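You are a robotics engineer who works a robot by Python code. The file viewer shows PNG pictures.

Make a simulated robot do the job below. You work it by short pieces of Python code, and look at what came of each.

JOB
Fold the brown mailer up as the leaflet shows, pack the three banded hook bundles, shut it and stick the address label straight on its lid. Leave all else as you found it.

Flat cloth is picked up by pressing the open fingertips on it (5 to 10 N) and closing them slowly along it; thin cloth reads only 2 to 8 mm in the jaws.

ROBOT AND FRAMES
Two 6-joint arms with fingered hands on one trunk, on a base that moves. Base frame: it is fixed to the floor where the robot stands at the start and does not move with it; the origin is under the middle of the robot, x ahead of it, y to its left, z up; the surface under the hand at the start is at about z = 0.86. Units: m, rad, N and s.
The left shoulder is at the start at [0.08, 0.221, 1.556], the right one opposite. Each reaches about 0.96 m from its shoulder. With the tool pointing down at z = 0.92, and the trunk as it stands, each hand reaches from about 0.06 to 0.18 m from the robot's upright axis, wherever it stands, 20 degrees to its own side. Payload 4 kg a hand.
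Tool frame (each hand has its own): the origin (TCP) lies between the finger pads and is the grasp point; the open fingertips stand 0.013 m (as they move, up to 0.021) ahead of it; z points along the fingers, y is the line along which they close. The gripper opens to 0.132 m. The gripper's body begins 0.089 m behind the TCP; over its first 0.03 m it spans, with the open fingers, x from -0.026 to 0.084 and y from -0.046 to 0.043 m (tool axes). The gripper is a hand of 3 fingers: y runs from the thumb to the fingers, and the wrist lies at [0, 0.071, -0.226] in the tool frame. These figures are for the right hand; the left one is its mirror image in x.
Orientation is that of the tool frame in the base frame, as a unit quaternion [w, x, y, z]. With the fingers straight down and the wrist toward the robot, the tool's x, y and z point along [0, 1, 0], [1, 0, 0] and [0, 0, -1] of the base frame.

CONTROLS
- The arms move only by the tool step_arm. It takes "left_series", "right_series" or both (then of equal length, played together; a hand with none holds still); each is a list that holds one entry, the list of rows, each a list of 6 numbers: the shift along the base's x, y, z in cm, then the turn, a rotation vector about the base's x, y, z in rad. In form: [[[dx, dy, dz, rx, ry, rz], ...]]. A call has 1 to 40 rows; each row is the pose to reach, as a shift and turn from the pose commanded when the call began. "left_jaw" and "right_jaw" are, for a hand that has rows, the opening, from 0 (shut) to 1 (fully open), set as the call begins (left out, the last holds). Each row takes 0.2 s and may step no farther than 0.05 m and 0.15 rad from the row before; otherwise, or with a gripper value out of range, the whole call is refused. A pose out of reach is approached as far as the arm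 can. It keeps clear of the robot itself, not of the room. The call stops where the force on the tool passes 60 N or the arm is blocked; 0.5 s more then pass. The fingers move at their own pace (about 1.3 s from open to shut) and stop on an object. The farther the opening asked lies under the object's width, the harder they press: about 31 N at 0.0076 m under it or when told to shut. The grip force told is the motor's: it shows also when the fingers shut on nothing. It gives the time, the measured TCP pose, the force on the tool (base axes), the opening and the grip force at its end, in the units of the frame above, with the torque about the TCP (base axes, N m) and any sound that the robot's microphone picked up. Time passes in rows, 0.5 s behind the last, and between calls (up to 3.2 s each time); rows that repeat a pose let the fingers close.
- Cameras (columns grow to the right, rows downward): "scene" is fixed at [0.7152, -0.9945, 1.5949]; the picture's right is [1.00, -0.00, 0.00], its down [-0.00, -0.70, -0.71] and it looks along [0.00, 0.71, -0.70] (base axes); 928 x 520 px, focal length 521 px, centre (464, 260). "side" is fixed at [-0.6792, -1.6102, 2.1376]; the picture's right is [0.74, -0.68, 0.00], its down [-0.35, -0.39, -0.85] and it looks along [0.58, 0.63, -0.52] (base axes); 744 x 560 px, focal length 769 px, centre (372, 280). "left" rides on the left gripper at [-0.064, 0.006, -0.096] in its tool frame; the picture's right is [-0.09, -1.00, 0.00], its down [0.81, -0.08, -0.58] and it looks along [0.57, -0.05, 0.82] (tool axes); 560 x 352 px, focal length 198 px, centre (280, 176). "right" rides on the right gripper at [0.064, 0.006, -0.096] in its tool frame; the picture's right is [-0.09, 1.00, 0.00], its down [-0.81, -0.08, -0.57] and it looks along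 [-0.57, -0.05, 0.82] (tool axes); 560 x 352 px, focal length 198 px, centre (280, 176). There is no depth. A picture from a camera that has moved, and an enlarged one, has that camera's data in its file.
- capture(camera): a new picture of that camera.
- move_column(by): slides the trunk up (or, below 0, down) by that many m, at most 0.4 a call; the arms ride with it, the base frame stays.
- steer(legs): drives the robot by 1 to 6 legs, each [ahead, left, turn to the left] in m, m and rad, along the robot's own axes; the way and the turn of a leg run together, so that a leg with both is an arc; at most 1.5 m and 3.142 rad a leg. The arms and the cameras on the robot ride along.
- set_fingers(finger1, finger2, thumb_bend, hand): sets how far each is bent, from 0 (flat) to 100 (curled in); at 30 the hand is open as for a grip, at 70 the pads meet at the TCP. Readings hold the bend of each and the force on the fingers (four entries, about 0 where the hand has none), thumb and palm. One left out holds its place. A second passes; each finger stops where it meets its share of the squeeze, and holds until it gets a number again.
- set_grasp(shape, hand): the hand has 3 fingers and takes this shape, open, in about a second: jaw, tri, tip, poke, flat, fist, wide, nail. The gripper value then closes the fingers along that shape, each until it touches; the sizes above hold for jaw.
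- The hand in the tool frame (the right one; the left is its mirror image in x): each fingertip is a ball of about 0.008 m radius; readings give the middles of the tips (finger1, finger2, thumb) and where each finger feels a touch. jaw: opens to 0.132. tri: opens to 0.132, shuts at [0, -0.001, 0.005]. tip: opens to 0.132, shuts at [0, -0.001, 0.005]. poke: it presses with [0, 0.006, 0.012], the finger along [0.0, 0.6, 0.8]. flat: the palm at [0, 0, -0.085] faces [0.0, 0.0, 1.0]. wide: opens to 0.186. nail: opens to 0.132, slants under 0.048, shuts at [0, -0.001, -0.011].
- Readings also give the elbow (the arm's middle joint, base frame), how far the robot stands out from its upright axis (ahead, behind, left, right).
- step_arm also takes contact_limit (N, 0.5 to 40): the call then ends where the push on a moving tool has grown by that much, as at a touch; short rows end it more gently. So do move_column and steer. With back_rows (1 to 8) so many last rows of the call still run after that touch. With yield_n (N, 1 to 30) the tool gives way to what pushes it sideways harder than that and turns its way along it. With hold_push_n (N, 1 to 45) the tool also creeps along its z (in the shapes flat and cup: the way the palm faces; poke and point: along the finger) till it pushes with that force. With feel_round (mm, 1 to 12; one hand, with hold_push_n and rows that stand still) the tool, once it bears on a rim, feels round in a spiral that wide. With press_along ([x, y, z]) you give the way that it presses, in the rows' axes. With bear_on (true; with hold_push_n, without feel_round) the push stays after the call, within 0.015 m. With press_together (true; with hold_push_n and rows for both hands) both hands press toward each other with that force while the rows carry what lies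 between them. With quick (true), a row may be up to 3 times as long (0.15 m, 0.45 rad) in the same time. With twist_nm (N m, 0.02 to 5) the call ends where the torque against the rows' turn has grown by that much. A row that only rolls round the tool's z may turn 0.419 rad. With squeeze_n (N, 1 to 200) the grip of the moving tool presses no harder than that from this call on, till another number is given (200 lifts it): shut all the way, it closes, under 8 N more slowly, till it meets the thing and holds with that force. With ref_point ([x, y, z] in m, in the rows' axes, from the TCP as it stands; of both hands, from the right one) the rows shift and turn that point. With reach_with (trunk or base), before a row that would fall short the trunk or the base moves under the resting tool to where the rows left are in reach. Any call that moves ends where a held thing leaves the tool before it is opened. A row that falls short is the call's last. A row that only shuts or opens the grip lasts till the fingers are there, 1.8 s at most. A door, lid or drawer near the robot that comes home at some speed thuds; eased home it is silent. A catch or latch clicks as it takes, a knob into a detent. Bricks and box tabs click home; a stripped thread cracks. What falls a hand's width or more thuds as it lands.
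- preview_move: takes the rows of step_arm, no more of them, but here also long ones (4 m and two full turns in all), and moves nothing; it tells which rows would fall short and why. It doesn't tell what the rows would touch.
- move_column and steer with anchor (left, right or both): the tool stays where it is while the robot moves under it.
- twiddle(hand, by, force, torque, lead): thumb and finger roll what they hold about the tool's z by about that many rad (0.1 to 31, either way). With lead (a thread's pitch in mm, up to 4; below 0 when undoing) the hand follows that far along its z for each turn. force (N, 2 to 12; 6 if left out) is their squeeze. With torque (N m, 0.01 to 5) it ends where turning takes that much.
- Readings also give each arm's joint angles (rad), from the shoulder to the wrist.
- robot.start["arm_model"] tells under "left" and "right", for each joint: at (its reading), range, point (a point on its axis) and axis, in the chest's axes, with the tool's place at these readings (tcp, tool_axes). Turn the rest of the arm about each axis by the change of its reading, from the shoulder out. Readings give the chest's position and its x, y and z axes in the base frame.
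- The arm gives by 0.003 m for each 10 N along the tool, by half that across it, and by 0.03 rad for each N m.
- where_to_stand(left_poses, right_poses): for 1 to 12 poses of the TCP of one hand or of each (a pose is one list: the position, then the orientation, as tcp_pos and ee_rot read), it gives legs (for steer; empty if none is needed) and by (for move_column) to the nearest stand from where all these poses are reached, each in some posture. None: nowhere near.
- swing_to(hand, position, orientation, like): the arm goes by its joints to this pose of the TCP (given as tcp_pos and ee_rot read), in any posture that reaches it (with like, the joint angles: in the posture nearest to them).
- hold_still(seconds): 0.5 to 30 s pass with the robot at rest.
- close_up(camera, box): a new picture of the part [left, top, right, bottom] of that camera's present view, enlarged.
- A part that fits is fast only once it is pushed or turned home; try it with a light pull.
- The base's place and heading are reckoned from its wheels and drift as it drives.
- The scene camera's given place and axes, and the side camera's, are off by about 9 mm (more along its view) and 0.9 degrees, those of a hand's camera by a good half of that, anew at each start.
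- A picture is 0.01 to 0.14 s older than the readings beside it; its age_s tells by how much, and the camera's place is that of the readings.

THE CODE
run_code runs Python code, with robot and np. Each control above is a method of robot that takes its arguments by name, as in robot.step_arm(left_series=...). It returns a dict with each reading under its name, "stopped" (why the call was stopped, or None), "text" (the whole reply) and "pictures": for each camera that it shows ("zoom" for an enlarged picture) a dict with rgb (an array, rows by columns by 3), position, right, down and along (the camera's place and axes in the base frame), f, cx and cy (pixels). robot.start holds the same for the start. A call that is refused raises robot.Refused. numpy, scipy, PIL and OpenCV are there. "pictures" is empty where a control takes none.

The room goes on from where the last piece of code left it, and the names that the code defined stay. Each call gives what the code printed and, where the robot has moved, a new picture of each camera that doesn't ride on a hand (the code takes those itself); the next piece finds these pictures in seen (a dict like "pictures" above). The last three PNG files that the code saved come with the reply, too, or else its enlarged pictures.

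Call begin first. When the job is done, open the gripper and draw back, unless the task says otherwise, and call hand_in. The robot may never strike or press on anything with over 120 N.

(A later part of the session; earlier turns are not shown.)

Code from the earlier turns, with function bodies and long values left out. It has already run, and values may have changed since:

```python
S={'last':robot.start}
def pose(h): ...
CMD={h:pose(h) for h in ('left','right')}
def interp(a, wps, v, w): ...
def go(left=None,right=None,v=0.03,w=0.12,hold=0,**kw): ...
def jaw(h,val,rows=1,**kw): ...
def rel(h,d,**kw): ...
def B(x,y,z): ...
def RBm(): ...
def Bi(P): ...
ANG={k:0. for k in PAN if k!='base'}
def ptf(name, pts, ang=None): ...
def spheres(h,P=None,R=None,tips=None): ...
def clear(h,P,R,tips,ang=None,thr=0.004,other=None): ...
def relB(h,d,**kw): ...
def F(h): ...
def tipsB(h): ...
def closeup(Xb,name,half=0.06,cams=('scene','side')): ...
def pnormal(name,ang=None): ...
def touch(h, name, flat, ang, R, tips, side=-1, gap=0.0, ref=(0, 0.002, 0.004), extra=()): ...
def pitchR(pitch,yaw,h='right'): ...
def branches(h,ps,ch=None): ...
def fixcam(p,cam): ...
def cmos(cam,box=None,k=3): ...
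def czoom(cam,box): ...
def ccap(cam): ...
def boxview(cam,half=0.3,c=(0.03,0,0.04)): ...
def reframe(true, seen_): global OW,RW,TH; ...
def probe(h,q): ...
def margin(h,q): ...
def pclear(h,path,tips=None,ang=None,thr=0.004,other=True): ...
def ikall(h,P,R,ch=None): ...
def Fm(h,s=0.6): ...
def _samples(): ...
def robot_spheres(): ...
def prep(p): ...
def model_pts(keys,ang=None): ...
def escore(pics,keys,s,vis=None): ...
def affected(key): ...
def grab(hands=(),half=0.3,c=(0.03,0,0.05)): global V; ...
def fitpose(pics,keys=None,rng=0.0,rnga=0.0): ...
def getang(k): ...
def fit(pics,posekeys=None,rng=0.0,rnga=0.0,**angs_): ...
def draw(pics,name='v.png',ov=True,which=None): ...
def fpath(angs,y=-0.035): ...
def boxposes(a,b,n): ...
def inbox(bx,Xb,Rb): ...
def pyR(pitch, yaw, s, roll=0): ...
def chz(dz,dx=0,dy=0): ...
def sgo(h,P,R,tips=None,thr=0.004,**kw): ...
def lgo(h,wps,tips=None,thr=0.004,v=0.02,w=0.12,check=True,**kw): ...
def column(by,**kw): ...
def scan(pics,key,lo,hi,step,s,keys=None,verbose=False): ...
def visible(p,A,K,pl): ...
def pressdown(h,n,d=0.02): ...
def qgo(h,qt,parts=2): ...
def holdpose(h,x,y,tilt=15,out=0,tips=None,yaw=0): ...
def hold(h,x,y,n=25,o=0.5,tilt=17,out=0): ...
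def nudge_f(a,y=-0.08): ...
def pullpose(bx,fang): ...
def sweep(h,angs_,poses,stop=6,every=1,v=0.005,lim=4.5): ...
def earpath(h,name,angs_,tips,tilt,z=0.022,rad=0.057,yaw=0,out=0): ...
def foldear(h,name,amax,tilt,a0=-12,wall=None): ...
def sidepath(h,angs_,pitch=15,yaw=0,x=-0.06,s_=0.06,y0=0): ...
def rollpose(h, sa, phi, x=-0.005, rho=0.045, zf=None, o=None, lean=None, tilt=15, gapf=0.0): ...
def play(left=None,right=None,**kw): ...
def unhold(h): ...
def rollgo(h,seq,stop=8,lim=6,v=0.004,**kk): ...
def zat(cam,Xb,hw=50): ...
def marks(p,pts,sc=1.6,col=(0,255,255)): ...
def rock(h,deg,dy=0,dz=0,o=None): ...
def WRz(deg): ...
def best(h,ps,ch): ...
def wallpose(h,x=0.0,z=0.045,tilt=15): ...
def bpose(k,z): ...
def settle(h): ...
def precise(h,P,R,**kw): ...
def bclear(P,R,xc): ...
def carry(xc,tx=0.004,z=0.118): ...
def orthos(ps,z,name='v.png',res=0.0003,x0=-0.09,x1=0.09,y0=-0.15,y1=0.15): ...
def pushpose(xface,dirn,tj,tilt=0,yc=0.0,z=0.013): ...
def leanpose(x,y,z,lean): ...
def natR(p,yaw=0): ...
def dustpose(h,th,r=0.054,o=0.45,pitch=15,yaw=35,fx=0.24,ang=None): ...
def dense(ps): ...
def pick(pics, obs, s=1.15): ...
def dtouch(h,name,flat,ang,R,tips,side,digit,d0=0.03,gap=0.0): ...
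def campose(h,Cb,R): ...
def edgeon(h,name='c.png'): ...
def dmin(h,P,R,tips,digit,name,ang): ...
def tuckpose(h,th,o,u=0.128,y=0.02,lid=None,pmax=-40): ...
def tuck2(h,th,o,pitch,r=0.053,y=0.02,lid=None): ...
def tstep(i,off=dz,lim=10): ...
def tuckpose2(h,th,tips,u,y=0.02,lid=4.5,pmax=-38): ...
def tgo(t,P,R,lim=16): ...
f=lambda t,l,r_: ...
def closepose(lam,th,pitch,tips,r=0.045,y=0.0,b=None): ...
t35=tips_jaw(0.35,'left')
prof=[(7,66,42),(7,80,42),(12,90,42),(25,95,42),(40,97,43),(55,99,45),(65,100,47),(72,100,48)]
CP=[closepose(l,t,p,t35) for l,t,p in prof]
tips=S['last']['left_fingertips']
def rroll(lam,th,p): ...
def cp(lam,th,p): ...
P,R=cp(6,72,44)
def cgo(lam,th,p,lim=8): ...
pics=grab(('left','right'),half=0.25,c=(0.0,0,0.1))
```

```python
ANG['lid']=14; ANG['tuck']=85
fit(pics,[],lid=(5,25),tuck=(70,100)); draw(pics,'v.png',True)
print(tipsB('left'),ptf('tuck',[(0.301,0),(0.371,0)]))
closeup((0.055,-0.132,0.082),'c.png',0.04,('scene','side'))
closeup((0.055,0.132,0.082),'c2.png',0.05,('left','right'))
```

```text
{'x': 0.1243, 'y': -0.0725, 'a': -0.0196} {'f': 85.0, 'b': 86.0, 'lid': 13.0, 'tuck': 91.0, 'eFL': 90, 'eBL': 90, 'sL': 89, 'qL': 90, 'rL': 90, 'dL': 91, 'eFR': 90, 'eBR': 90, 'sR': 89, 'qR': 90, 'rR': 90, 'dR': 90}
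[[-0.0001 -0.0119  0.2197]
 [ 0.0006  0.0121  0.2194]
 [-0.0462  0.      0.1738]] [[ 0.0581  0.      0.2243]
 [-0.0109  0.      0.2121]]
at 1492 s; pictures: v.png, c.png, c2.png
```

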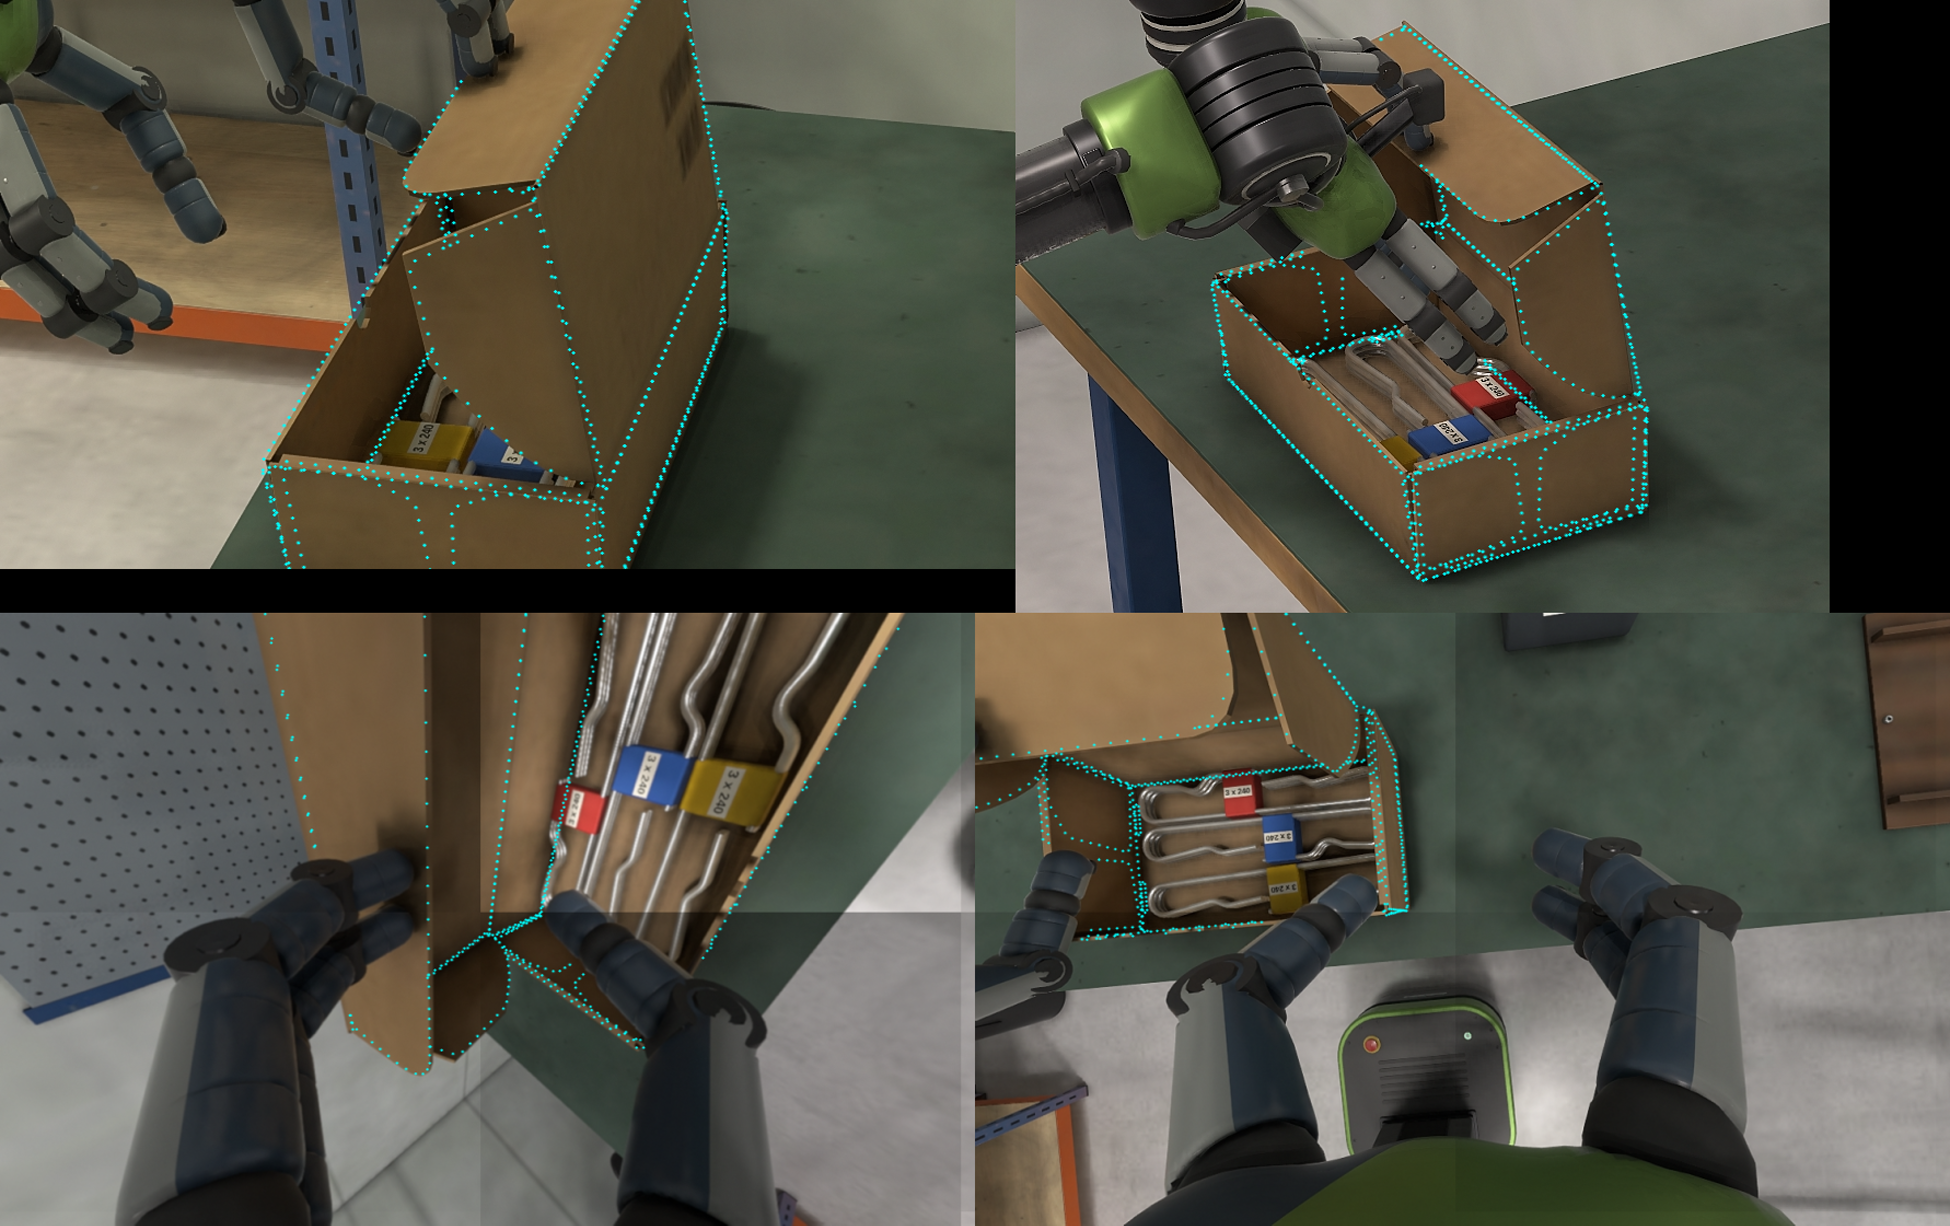

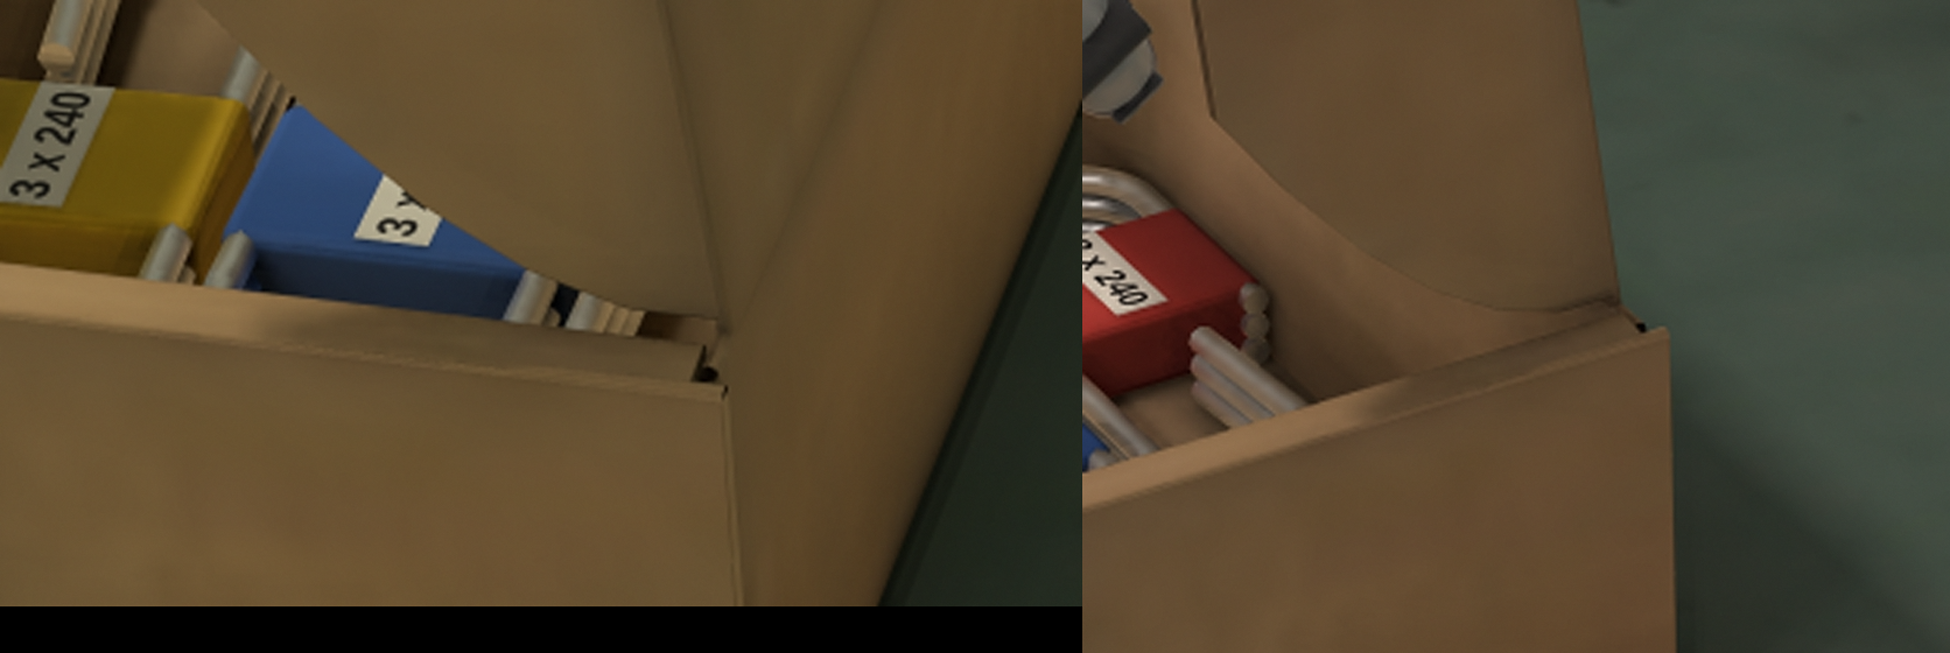

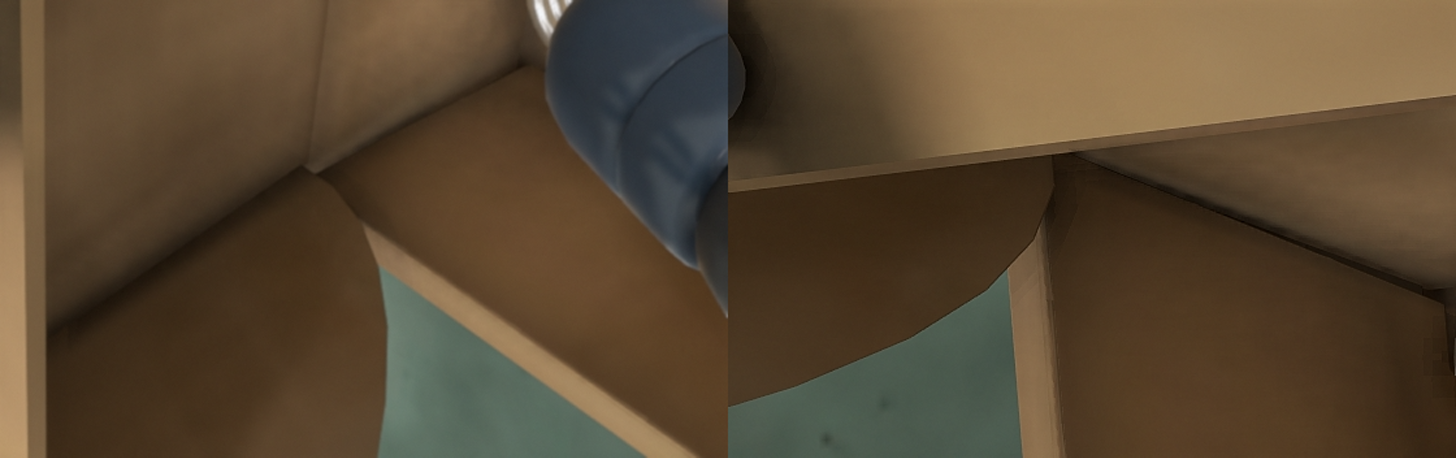

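```python
relB('left',[-0.005,0,0.03],v=0.005,quiet=True); ANG['tuck']=73; ANG['lid']=8
r=lgo('left',[(B(-0.08,0.07,0.24),natR(40))],thr=0.002,quiet=True)
r=jaw('right',0,rows=6,squeeze_n=30); tR=r['right_fingertips']; print(tR)
pics=grab(('right',),half=0.25,c=(0.0,0,0.1)); fit(pics,[],lid=(0,15),tuck=(65,85))
def lidpose(lam,pitch,u=0.132,y=-0.075,yaw=0,th=73):
    R=pitchR(pitch,yaw,'right'); return touch('right','lid',(0.1515+u,y),dict(lid=lam,tuck=th),R,tR,ref=tR[1]),R
for pitch in (65,72,80):
    LP=[lidpose(l,pitch) for l in (4,15,30,45,60,72,85,94)]
    print(pitch,[Bi(p[0]).round(3).tolist() for p in LP],[clear('right',*p,tR,dict(lid=l),0.008) for p,l in zip(LP[:3],(4,15,30))])
    branches('right',dense([(LP[0][0]+[0,0,0.04],LP[0][1])]+LP))
```

```text
[[0.0115, -0.0014, 0.0023], [-0.0124, -0.0012, 0.0036], [-0.0001, -0.0005, 0.0001]]
{'x': 0.1243, 'y': -0.0725, 'a': -0.0196} {'f': 85.0, 'b': 86.0, 'lid': 9.5, 'tuck': 74.0, 'eFL': 90, 'eBL': 90, 'sL': 89, 'qL': 90, 'rL': 90, 'dL': 91, 'eFR': 90, 'eBR': 90, 'sR': 89, 'qR': 90, 'rR': 90, 'dR': 90}
65 [[0.111, -0.076, 0.217], [0.08, -0.076, 0.218], [0.042, -0.076, 0.208], [0.012, -0.076, 0.191], [-0.013, -0.076, 0.167], [-0.028, -0.076, 0.143], [-0.038, -0.076, 0.115], [-0.041, -0.076, 0.095]] [{'lid': ('f2b', 0.1), 'tuck': ('f2b', 0.1)}, {'lid': ('f2b', 0.1), 'tuck': ('f2b', 0.1)}, {'lid': ('f2b', 0.1), 'tuck': ('f2b', 0.2)}]
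  start [-0.15  0.35  1.54  0.63 -1.38  1.63] end [-0.23 -0.07  1.59  0.68 -1.04  1.47] margin 0.3 bad []
  start [-0.15  0.35  1.54 -2.52  1.38 -1.51] end [-0.23 -0.07  1.6  -2.47  1.04 -1.68] margin 0.3 bad []
72 [[0.108, -0.076, 0.216], [0.079, -0.076, 0.216], [0.043, -0.076, 0.207], [0.013, -0.076, 0.19], [-0.012, -0.076, 0.166], [-0.027, -0.076, 0.142], [-0.037, -0.076, 0.114], [-0.04, -0.076, 0.093]] [{'lid': ('f2b', 0.0), 'tuck': ('f2b', 0.0)}, {'lid': ('f2b', 0.1), 'tuck': ('f2b', 0.1)}, {'lid': ('f2c', 0.1), 'tuck': ('f2b', 2.2)}]
  start [-0.15  0.42  1.46  0.64 -1.47  1.7 ] end [-0.21 -0.    1.55  0.67 -1.16  1.55] margin 0.37 bad []
  start [-0.15  0.42  1.46 -2.5   1.47 -1.44] end [-0.21 -0.    1.55 -2.47  1.16 -1.6 ] margin 0.35 bad []
80 [[0.106, -0.076, 0.214], [0.077, -0.076, 0.214], [0.044, -0.076, 0.205], [0.014, -0.076, 0.188], [-0.011, -0.076, 0.164], [-0.026, -0.076, 0.141], [-0.036, -0.076, 0.112], [-0.039, -0.076, 0.092]] [{'lid': ('f2b', 0.1), 'tuck': ('f2b', 0.1)}, {'lid': ('f2b', 0.1), 'tuck': ('f2b', 0.2)}, {'lid': ('f2c', 0.1), 'tuck': ('f2b', 4.1)}]
  start [-0.14  0.5   1.35  0.66 -1.56  1.76] end [-0.2   0.08  1.47  0.67 -1.29  1.62] margin 0.45 bad []
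  start [-0.14  0.5   1.35 -2.48  1.56 -1.38] end [-0.2   0.08  1.47 -2.47  1.29 -1.52] margin 0.37 bad []
at 1498 s; pictures: scene, side, 2708_zoom.png, 2709_zoom.png, 2710_zoom.png
```

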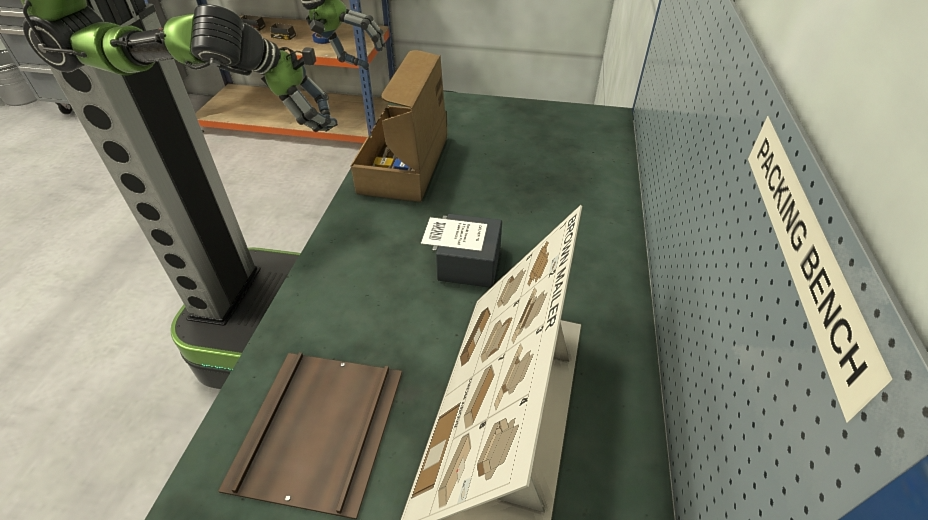

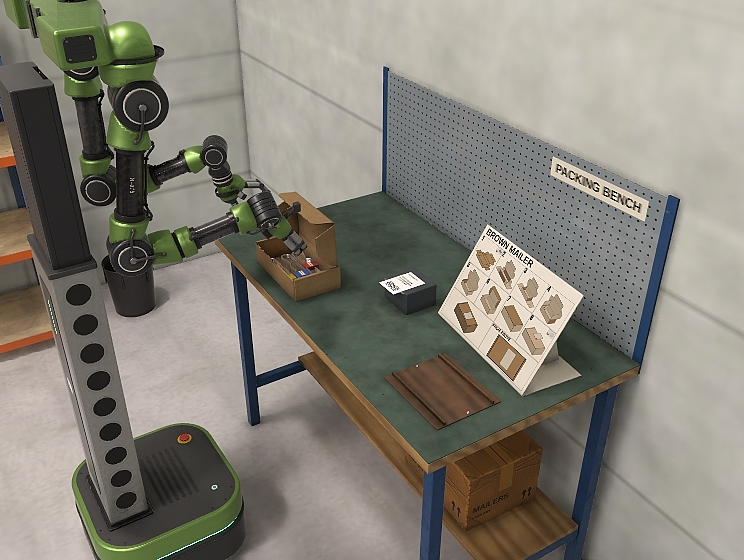

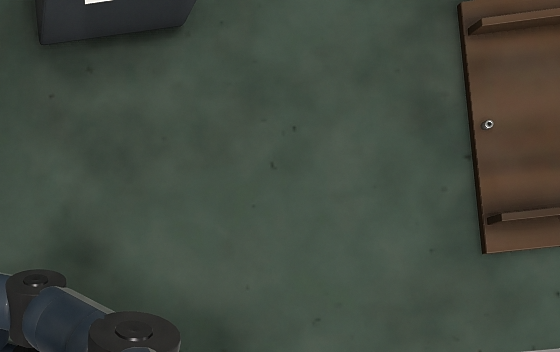

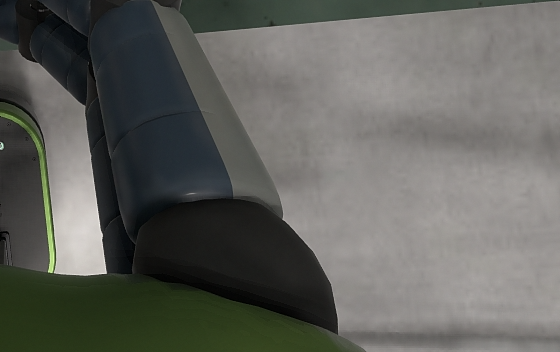

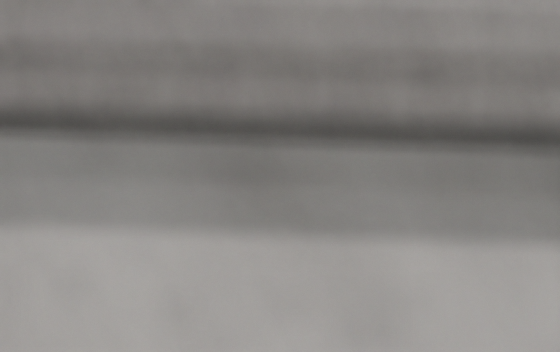

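```python
for l in (55,65,72):
    PL=closepose(l,100,44,tips,r=0.046,y=0.03); PR=lidpose(l,80,u=0.125,y=-0.08)
    print(l,clear('left',*PL,tips,dict(lid=l,tuck=100),0.03,spheres('right',*PR,tR)))
P,R=lidpose(4,80,u=0.125,y=-0.08)
r=lgo('right',[(B(-0.04,-0.15,0.275),pitchR(65,0)),(P+[0,0,0.06],R),(P,R)],thr=0.003,quiet=True,v=0.02)
if r:
    ls=[10,15,20,25,30,35]
    ok=sweep('right',ls,[lidpose(l,80,u=0.125,y=-0.08) for l in ls],stop=6,lim=5)
    ANG['lid']=35
    pics=grab(('left','right'),half=0.25,c=(0.0,0,0.1)); fit(pics,[],lid=8,tuck=8); draw(pics,'v.png',True)
```

```text
55 {'lid': ('f1c', 6.1), 'tuck': ('thc', -0.0)}
65 {'f': ('thc', 23.6), 'lid': ('f1c', 3.8), 'tuck': ('thc', -0.0)}
72 {'f': ('thc', 4.6), 'lid': ('f1c', 1.1), 'tuck': ('thc', -0.0)}
10:[0.5, 0.3, 0.3] 15:[1.3, 1.4, 0.4] 20:[1.0, 0.9, -0.6] 25:[2.3, -0.5, 1.5] 30:[2.9, -1.1, 1.0] 35:[2.2, 0.7, 1.0]
{'x': 0.1243, 'y': -0.0725, 'a': -0.0196} {'f': 85.0, 'b': 86.0, 'lid': 33.5, 'tuck': 71.0, 'eFL': 90, 'eBL': 90, 'sL': 89, 'qL': 90, 'rL': 90, 'dL': 91, 'eFR': 90, 'eBR': 90, 'sR': 89, 'qR': 90, 'rR': 90, 'dR': 90}
at 1510 s; pictures: scene, side, v.png
```

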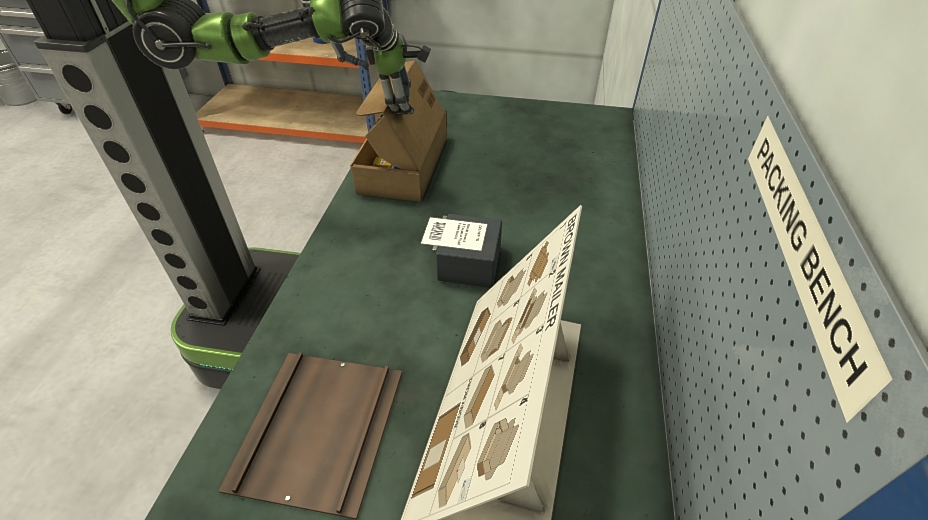

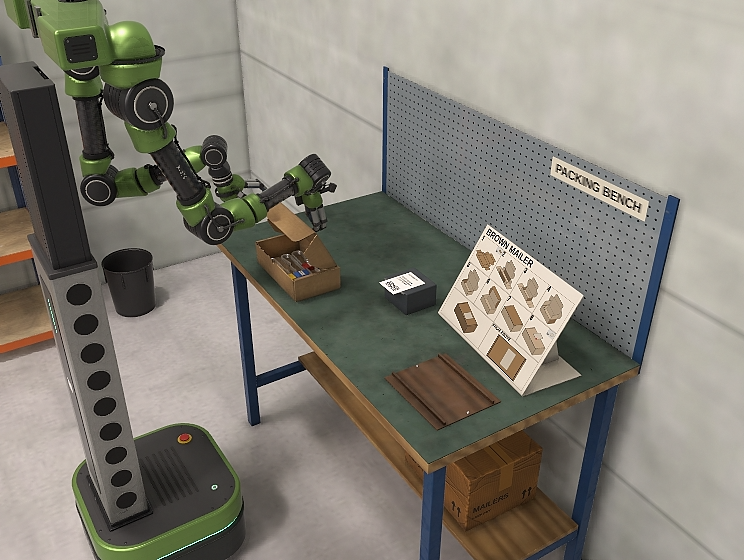

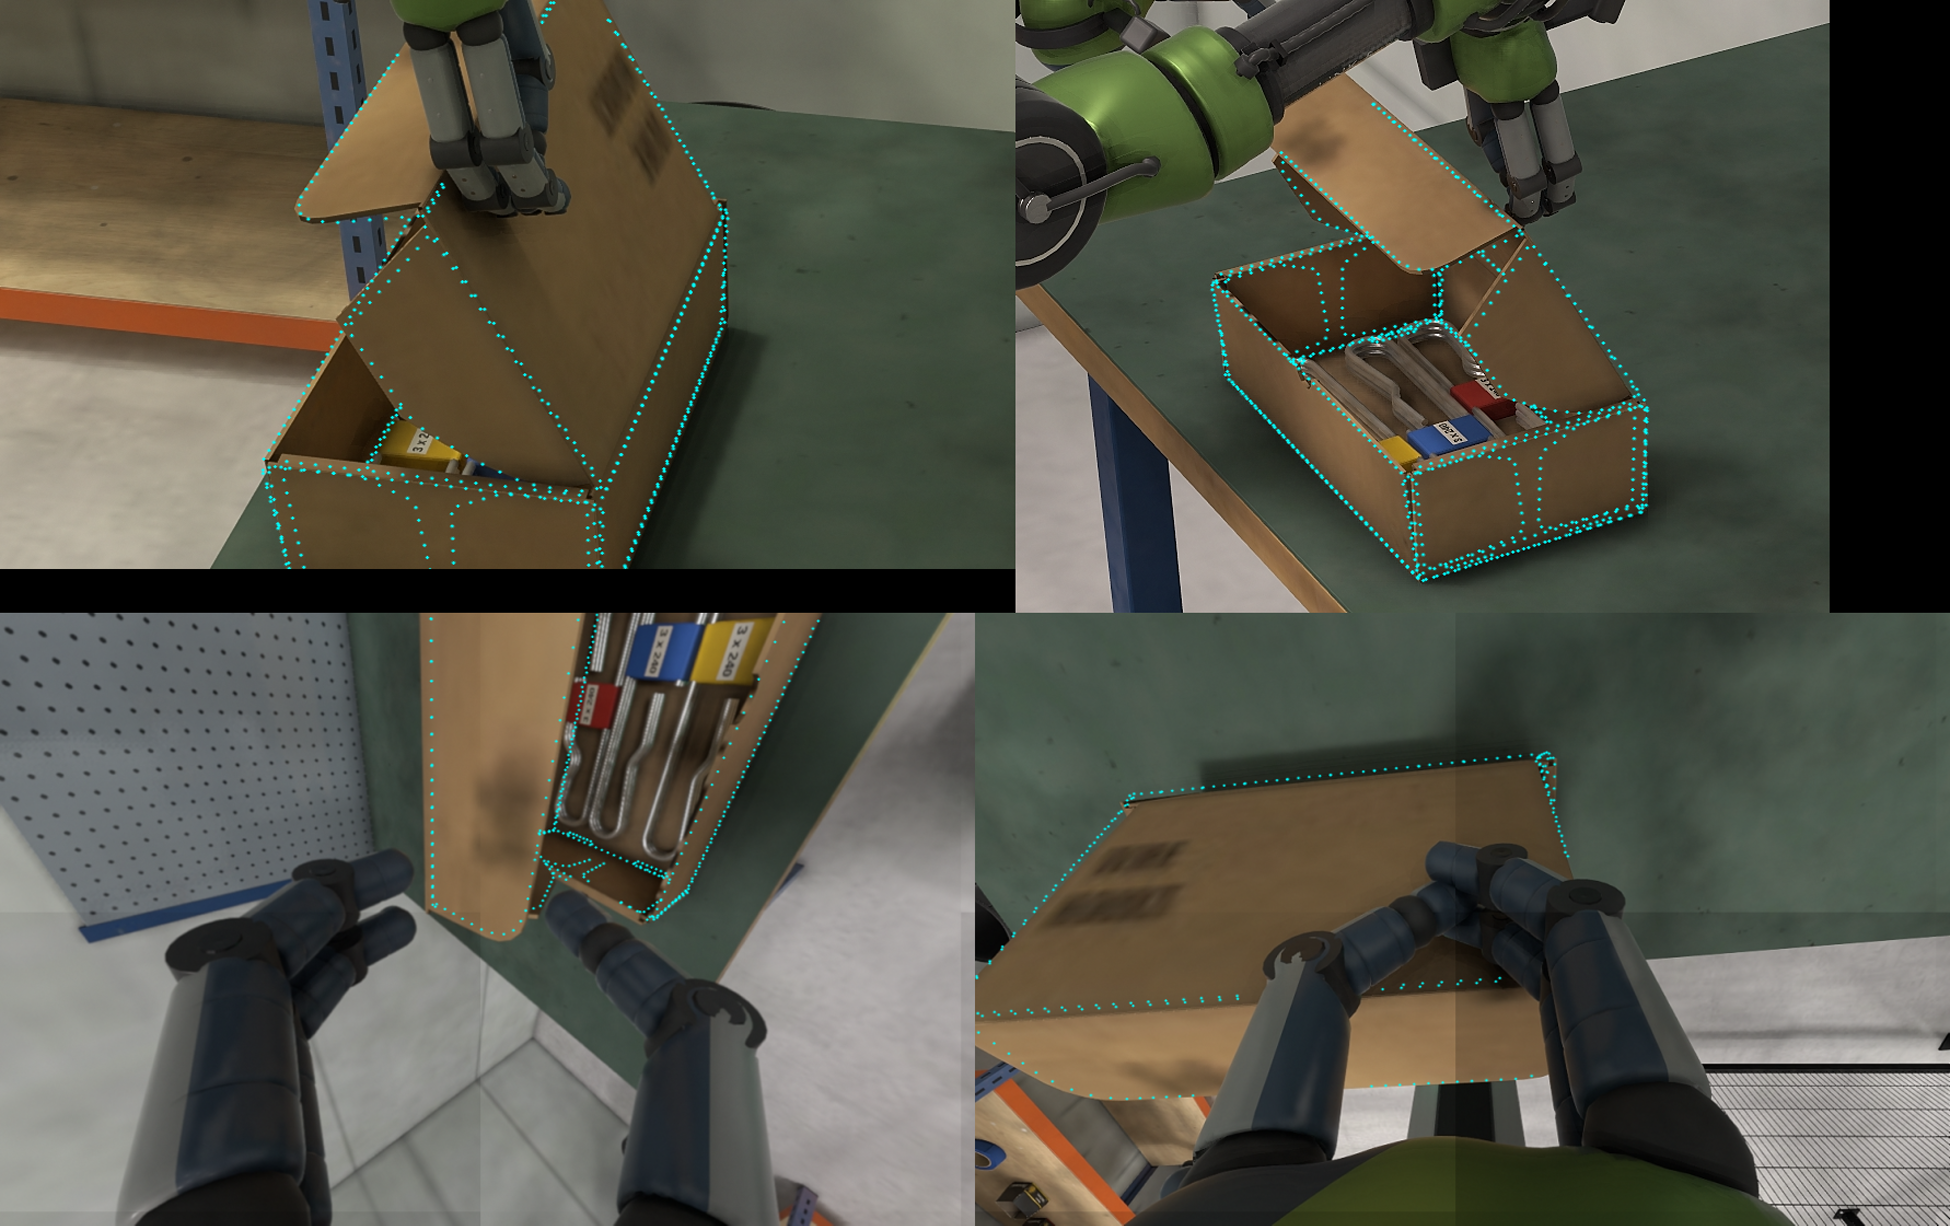

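```python
ls=[40,45,50,56]
ok=sweep('right',ls,[lidpose(l,80,u=0.125,y=-0.08) for l in ls],stop=6,lim=5)
ANG['lid']=55
pics=grab(('left','right'),half=0.25,c=(0.0,0,0.1)); fit(pics,['base','sR','f'],0.003,0.015,lid=8,tuck=8); draw(pics,'v.png',True)
closeup((0.0,0.132,0.08),'c2.png',0.08,('side','left'))
```

```text
40:[2.0, 0.3, 1.2] 45:[3.1, -0.1, 0.8] 50:[2.5, -0.1, 0.5] 56:[0.8, 0.4, 2.3]
{'x': 0.1238, 'y': -0.0721, 'a': -0.0248} {'f': 85.0, 'b': 86.0, 'lid': 54.5, 'tuck': 70.0, 'eFL': 90, 'eBL': 90, 'sL': 89, 'qL': 90, 'rL': 90, 'dL': 91, 'eFR': 90, 'eBR': 90, 'sR': 89, 'qR': 90, 'rR': 90, 'dR': 90}
at 1515 s; pictures: scene, side, v.png, c2.png
```

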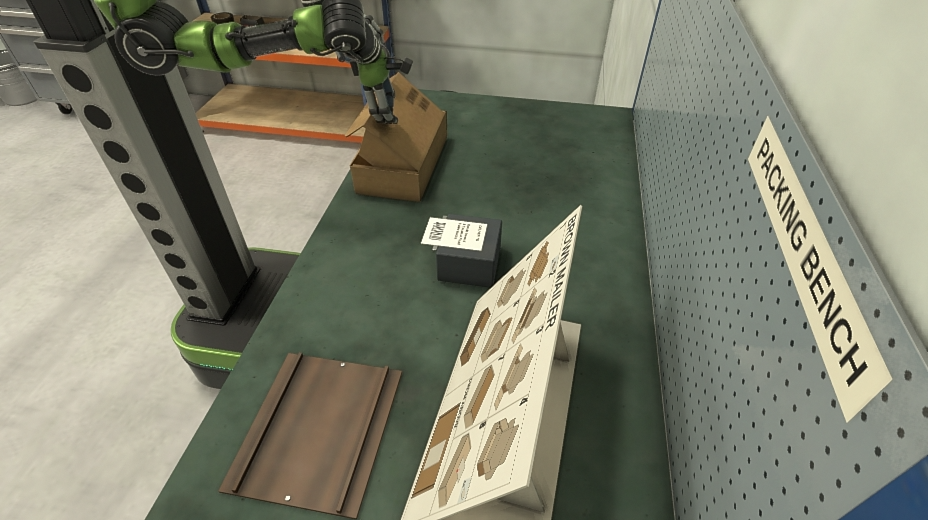

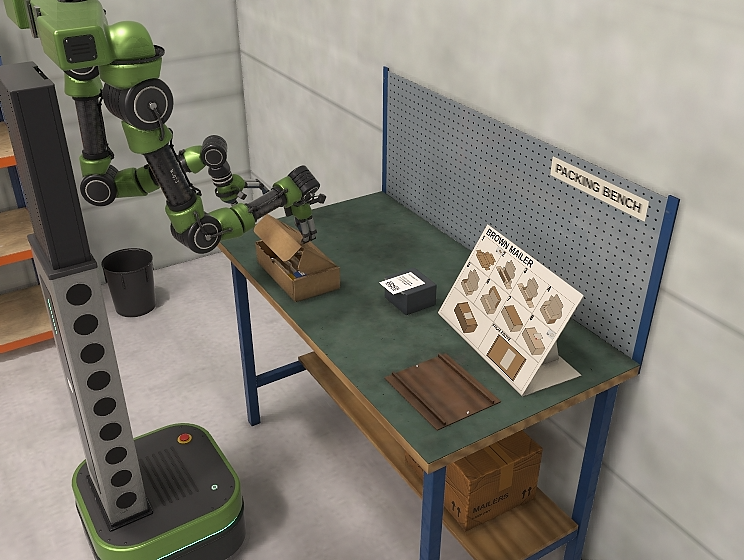

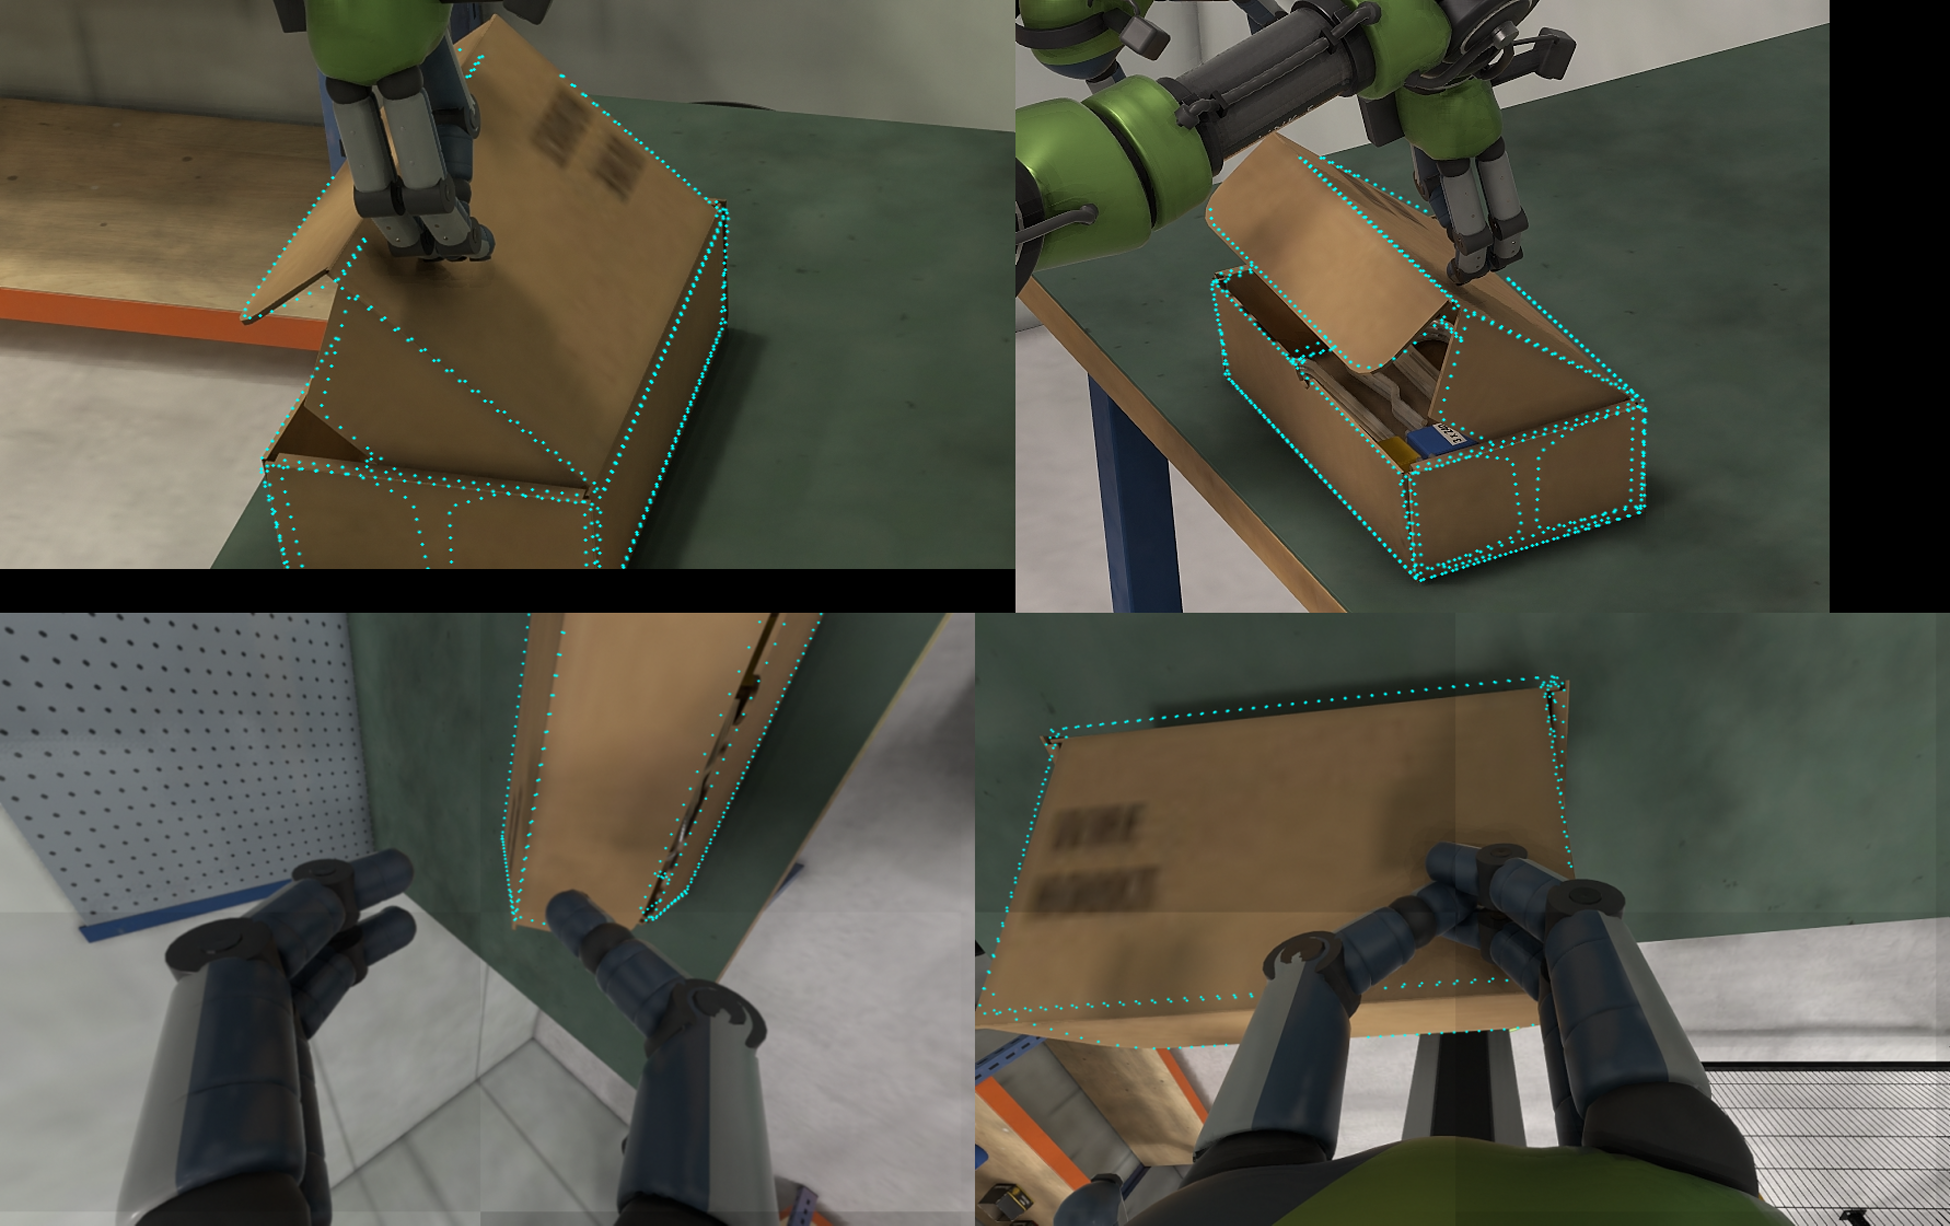

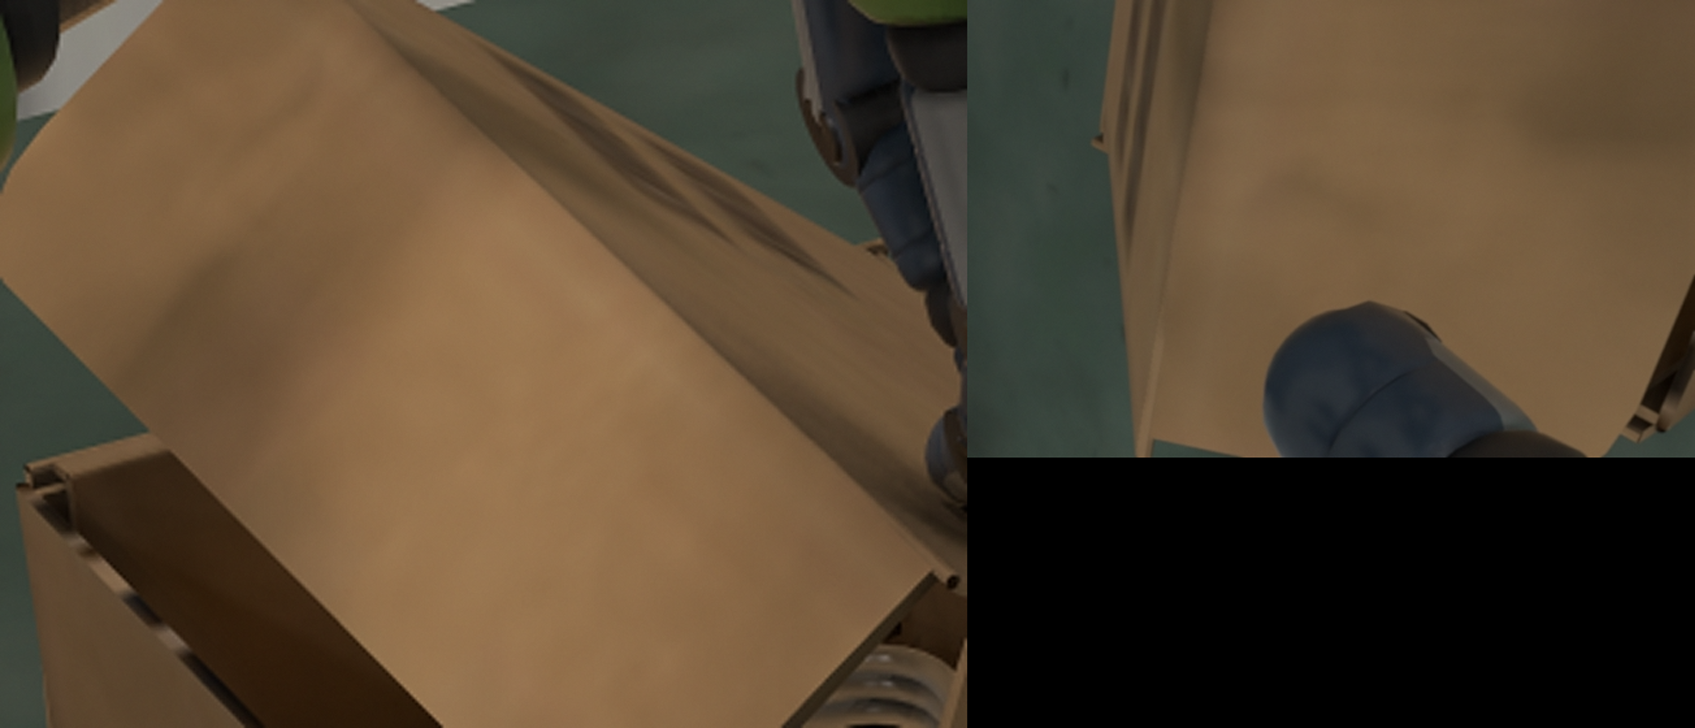

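```python
best_=None
ANG['b']=90; ANG['lid']=50.5; ANG['tuck']=74
fit(pics,[],b=3,lid=4,tuck=6); fit(pics,[],b=2,lid=2,tuck=4,f=(82,90)); draw(pics,'v.png',True)
print(ptf('tuck',[(0.301,0),(0.371,0)]), ptf('f',[(-0.1515,0)]))
for th in (96,99,102,105): 
    pts=[ptf('tuck',[(0.371,0,-0.0015)],dict(lid=l,tuck=th))[0] for l in np.arange(50,75,0.25)]; p=min(pts,key=lambda p:abs(p[2]-0.078)); print(th,p.round(4))
```

```text
{'x': 0.1238, 'y': -0.0721, 'a': -0.0248} {'f': 85.0, 'b': 89.0, 'lid': 50.5, 'tuck': 74.0, 'eFL': 90, 'eBL': 90, 'sL': 89, 'qL': 90, 'rL': 90, 'dL': 91, 'eFR': 90, 'eBR': 90, 'sR': 89, 'qR': 90, 'rR': 90, 'dR': 90}
{'x': 0.1238, 'y': -0.0721, 'a': -0.0248} {'f': 85.5, 'b': 89.0, 'lid': 50.5, 'tuck': 74.0, 'eFL': 90, 'eBL': 90, 'sL': 89, 'qL': 90, 'rL': 90, 'dL': 91, 'eFR': 90, 'eBR': 90, 'sR': 89, 'qR': 90, 'rR': 90, 'dR': 90}
[[-0.0362  0.      0.1739]
 [-0.0945  0.      0.1352]] [[-0.0821  0.      0.0766]]
96 [-0.0822  0.      0.0778]
99 [-0.0788  0.      0.0779]
102 [-0.0753  0.      0.0781]
105 [-0.0717  0.      0.0778]
at 1515 s; pictures: v.png
```

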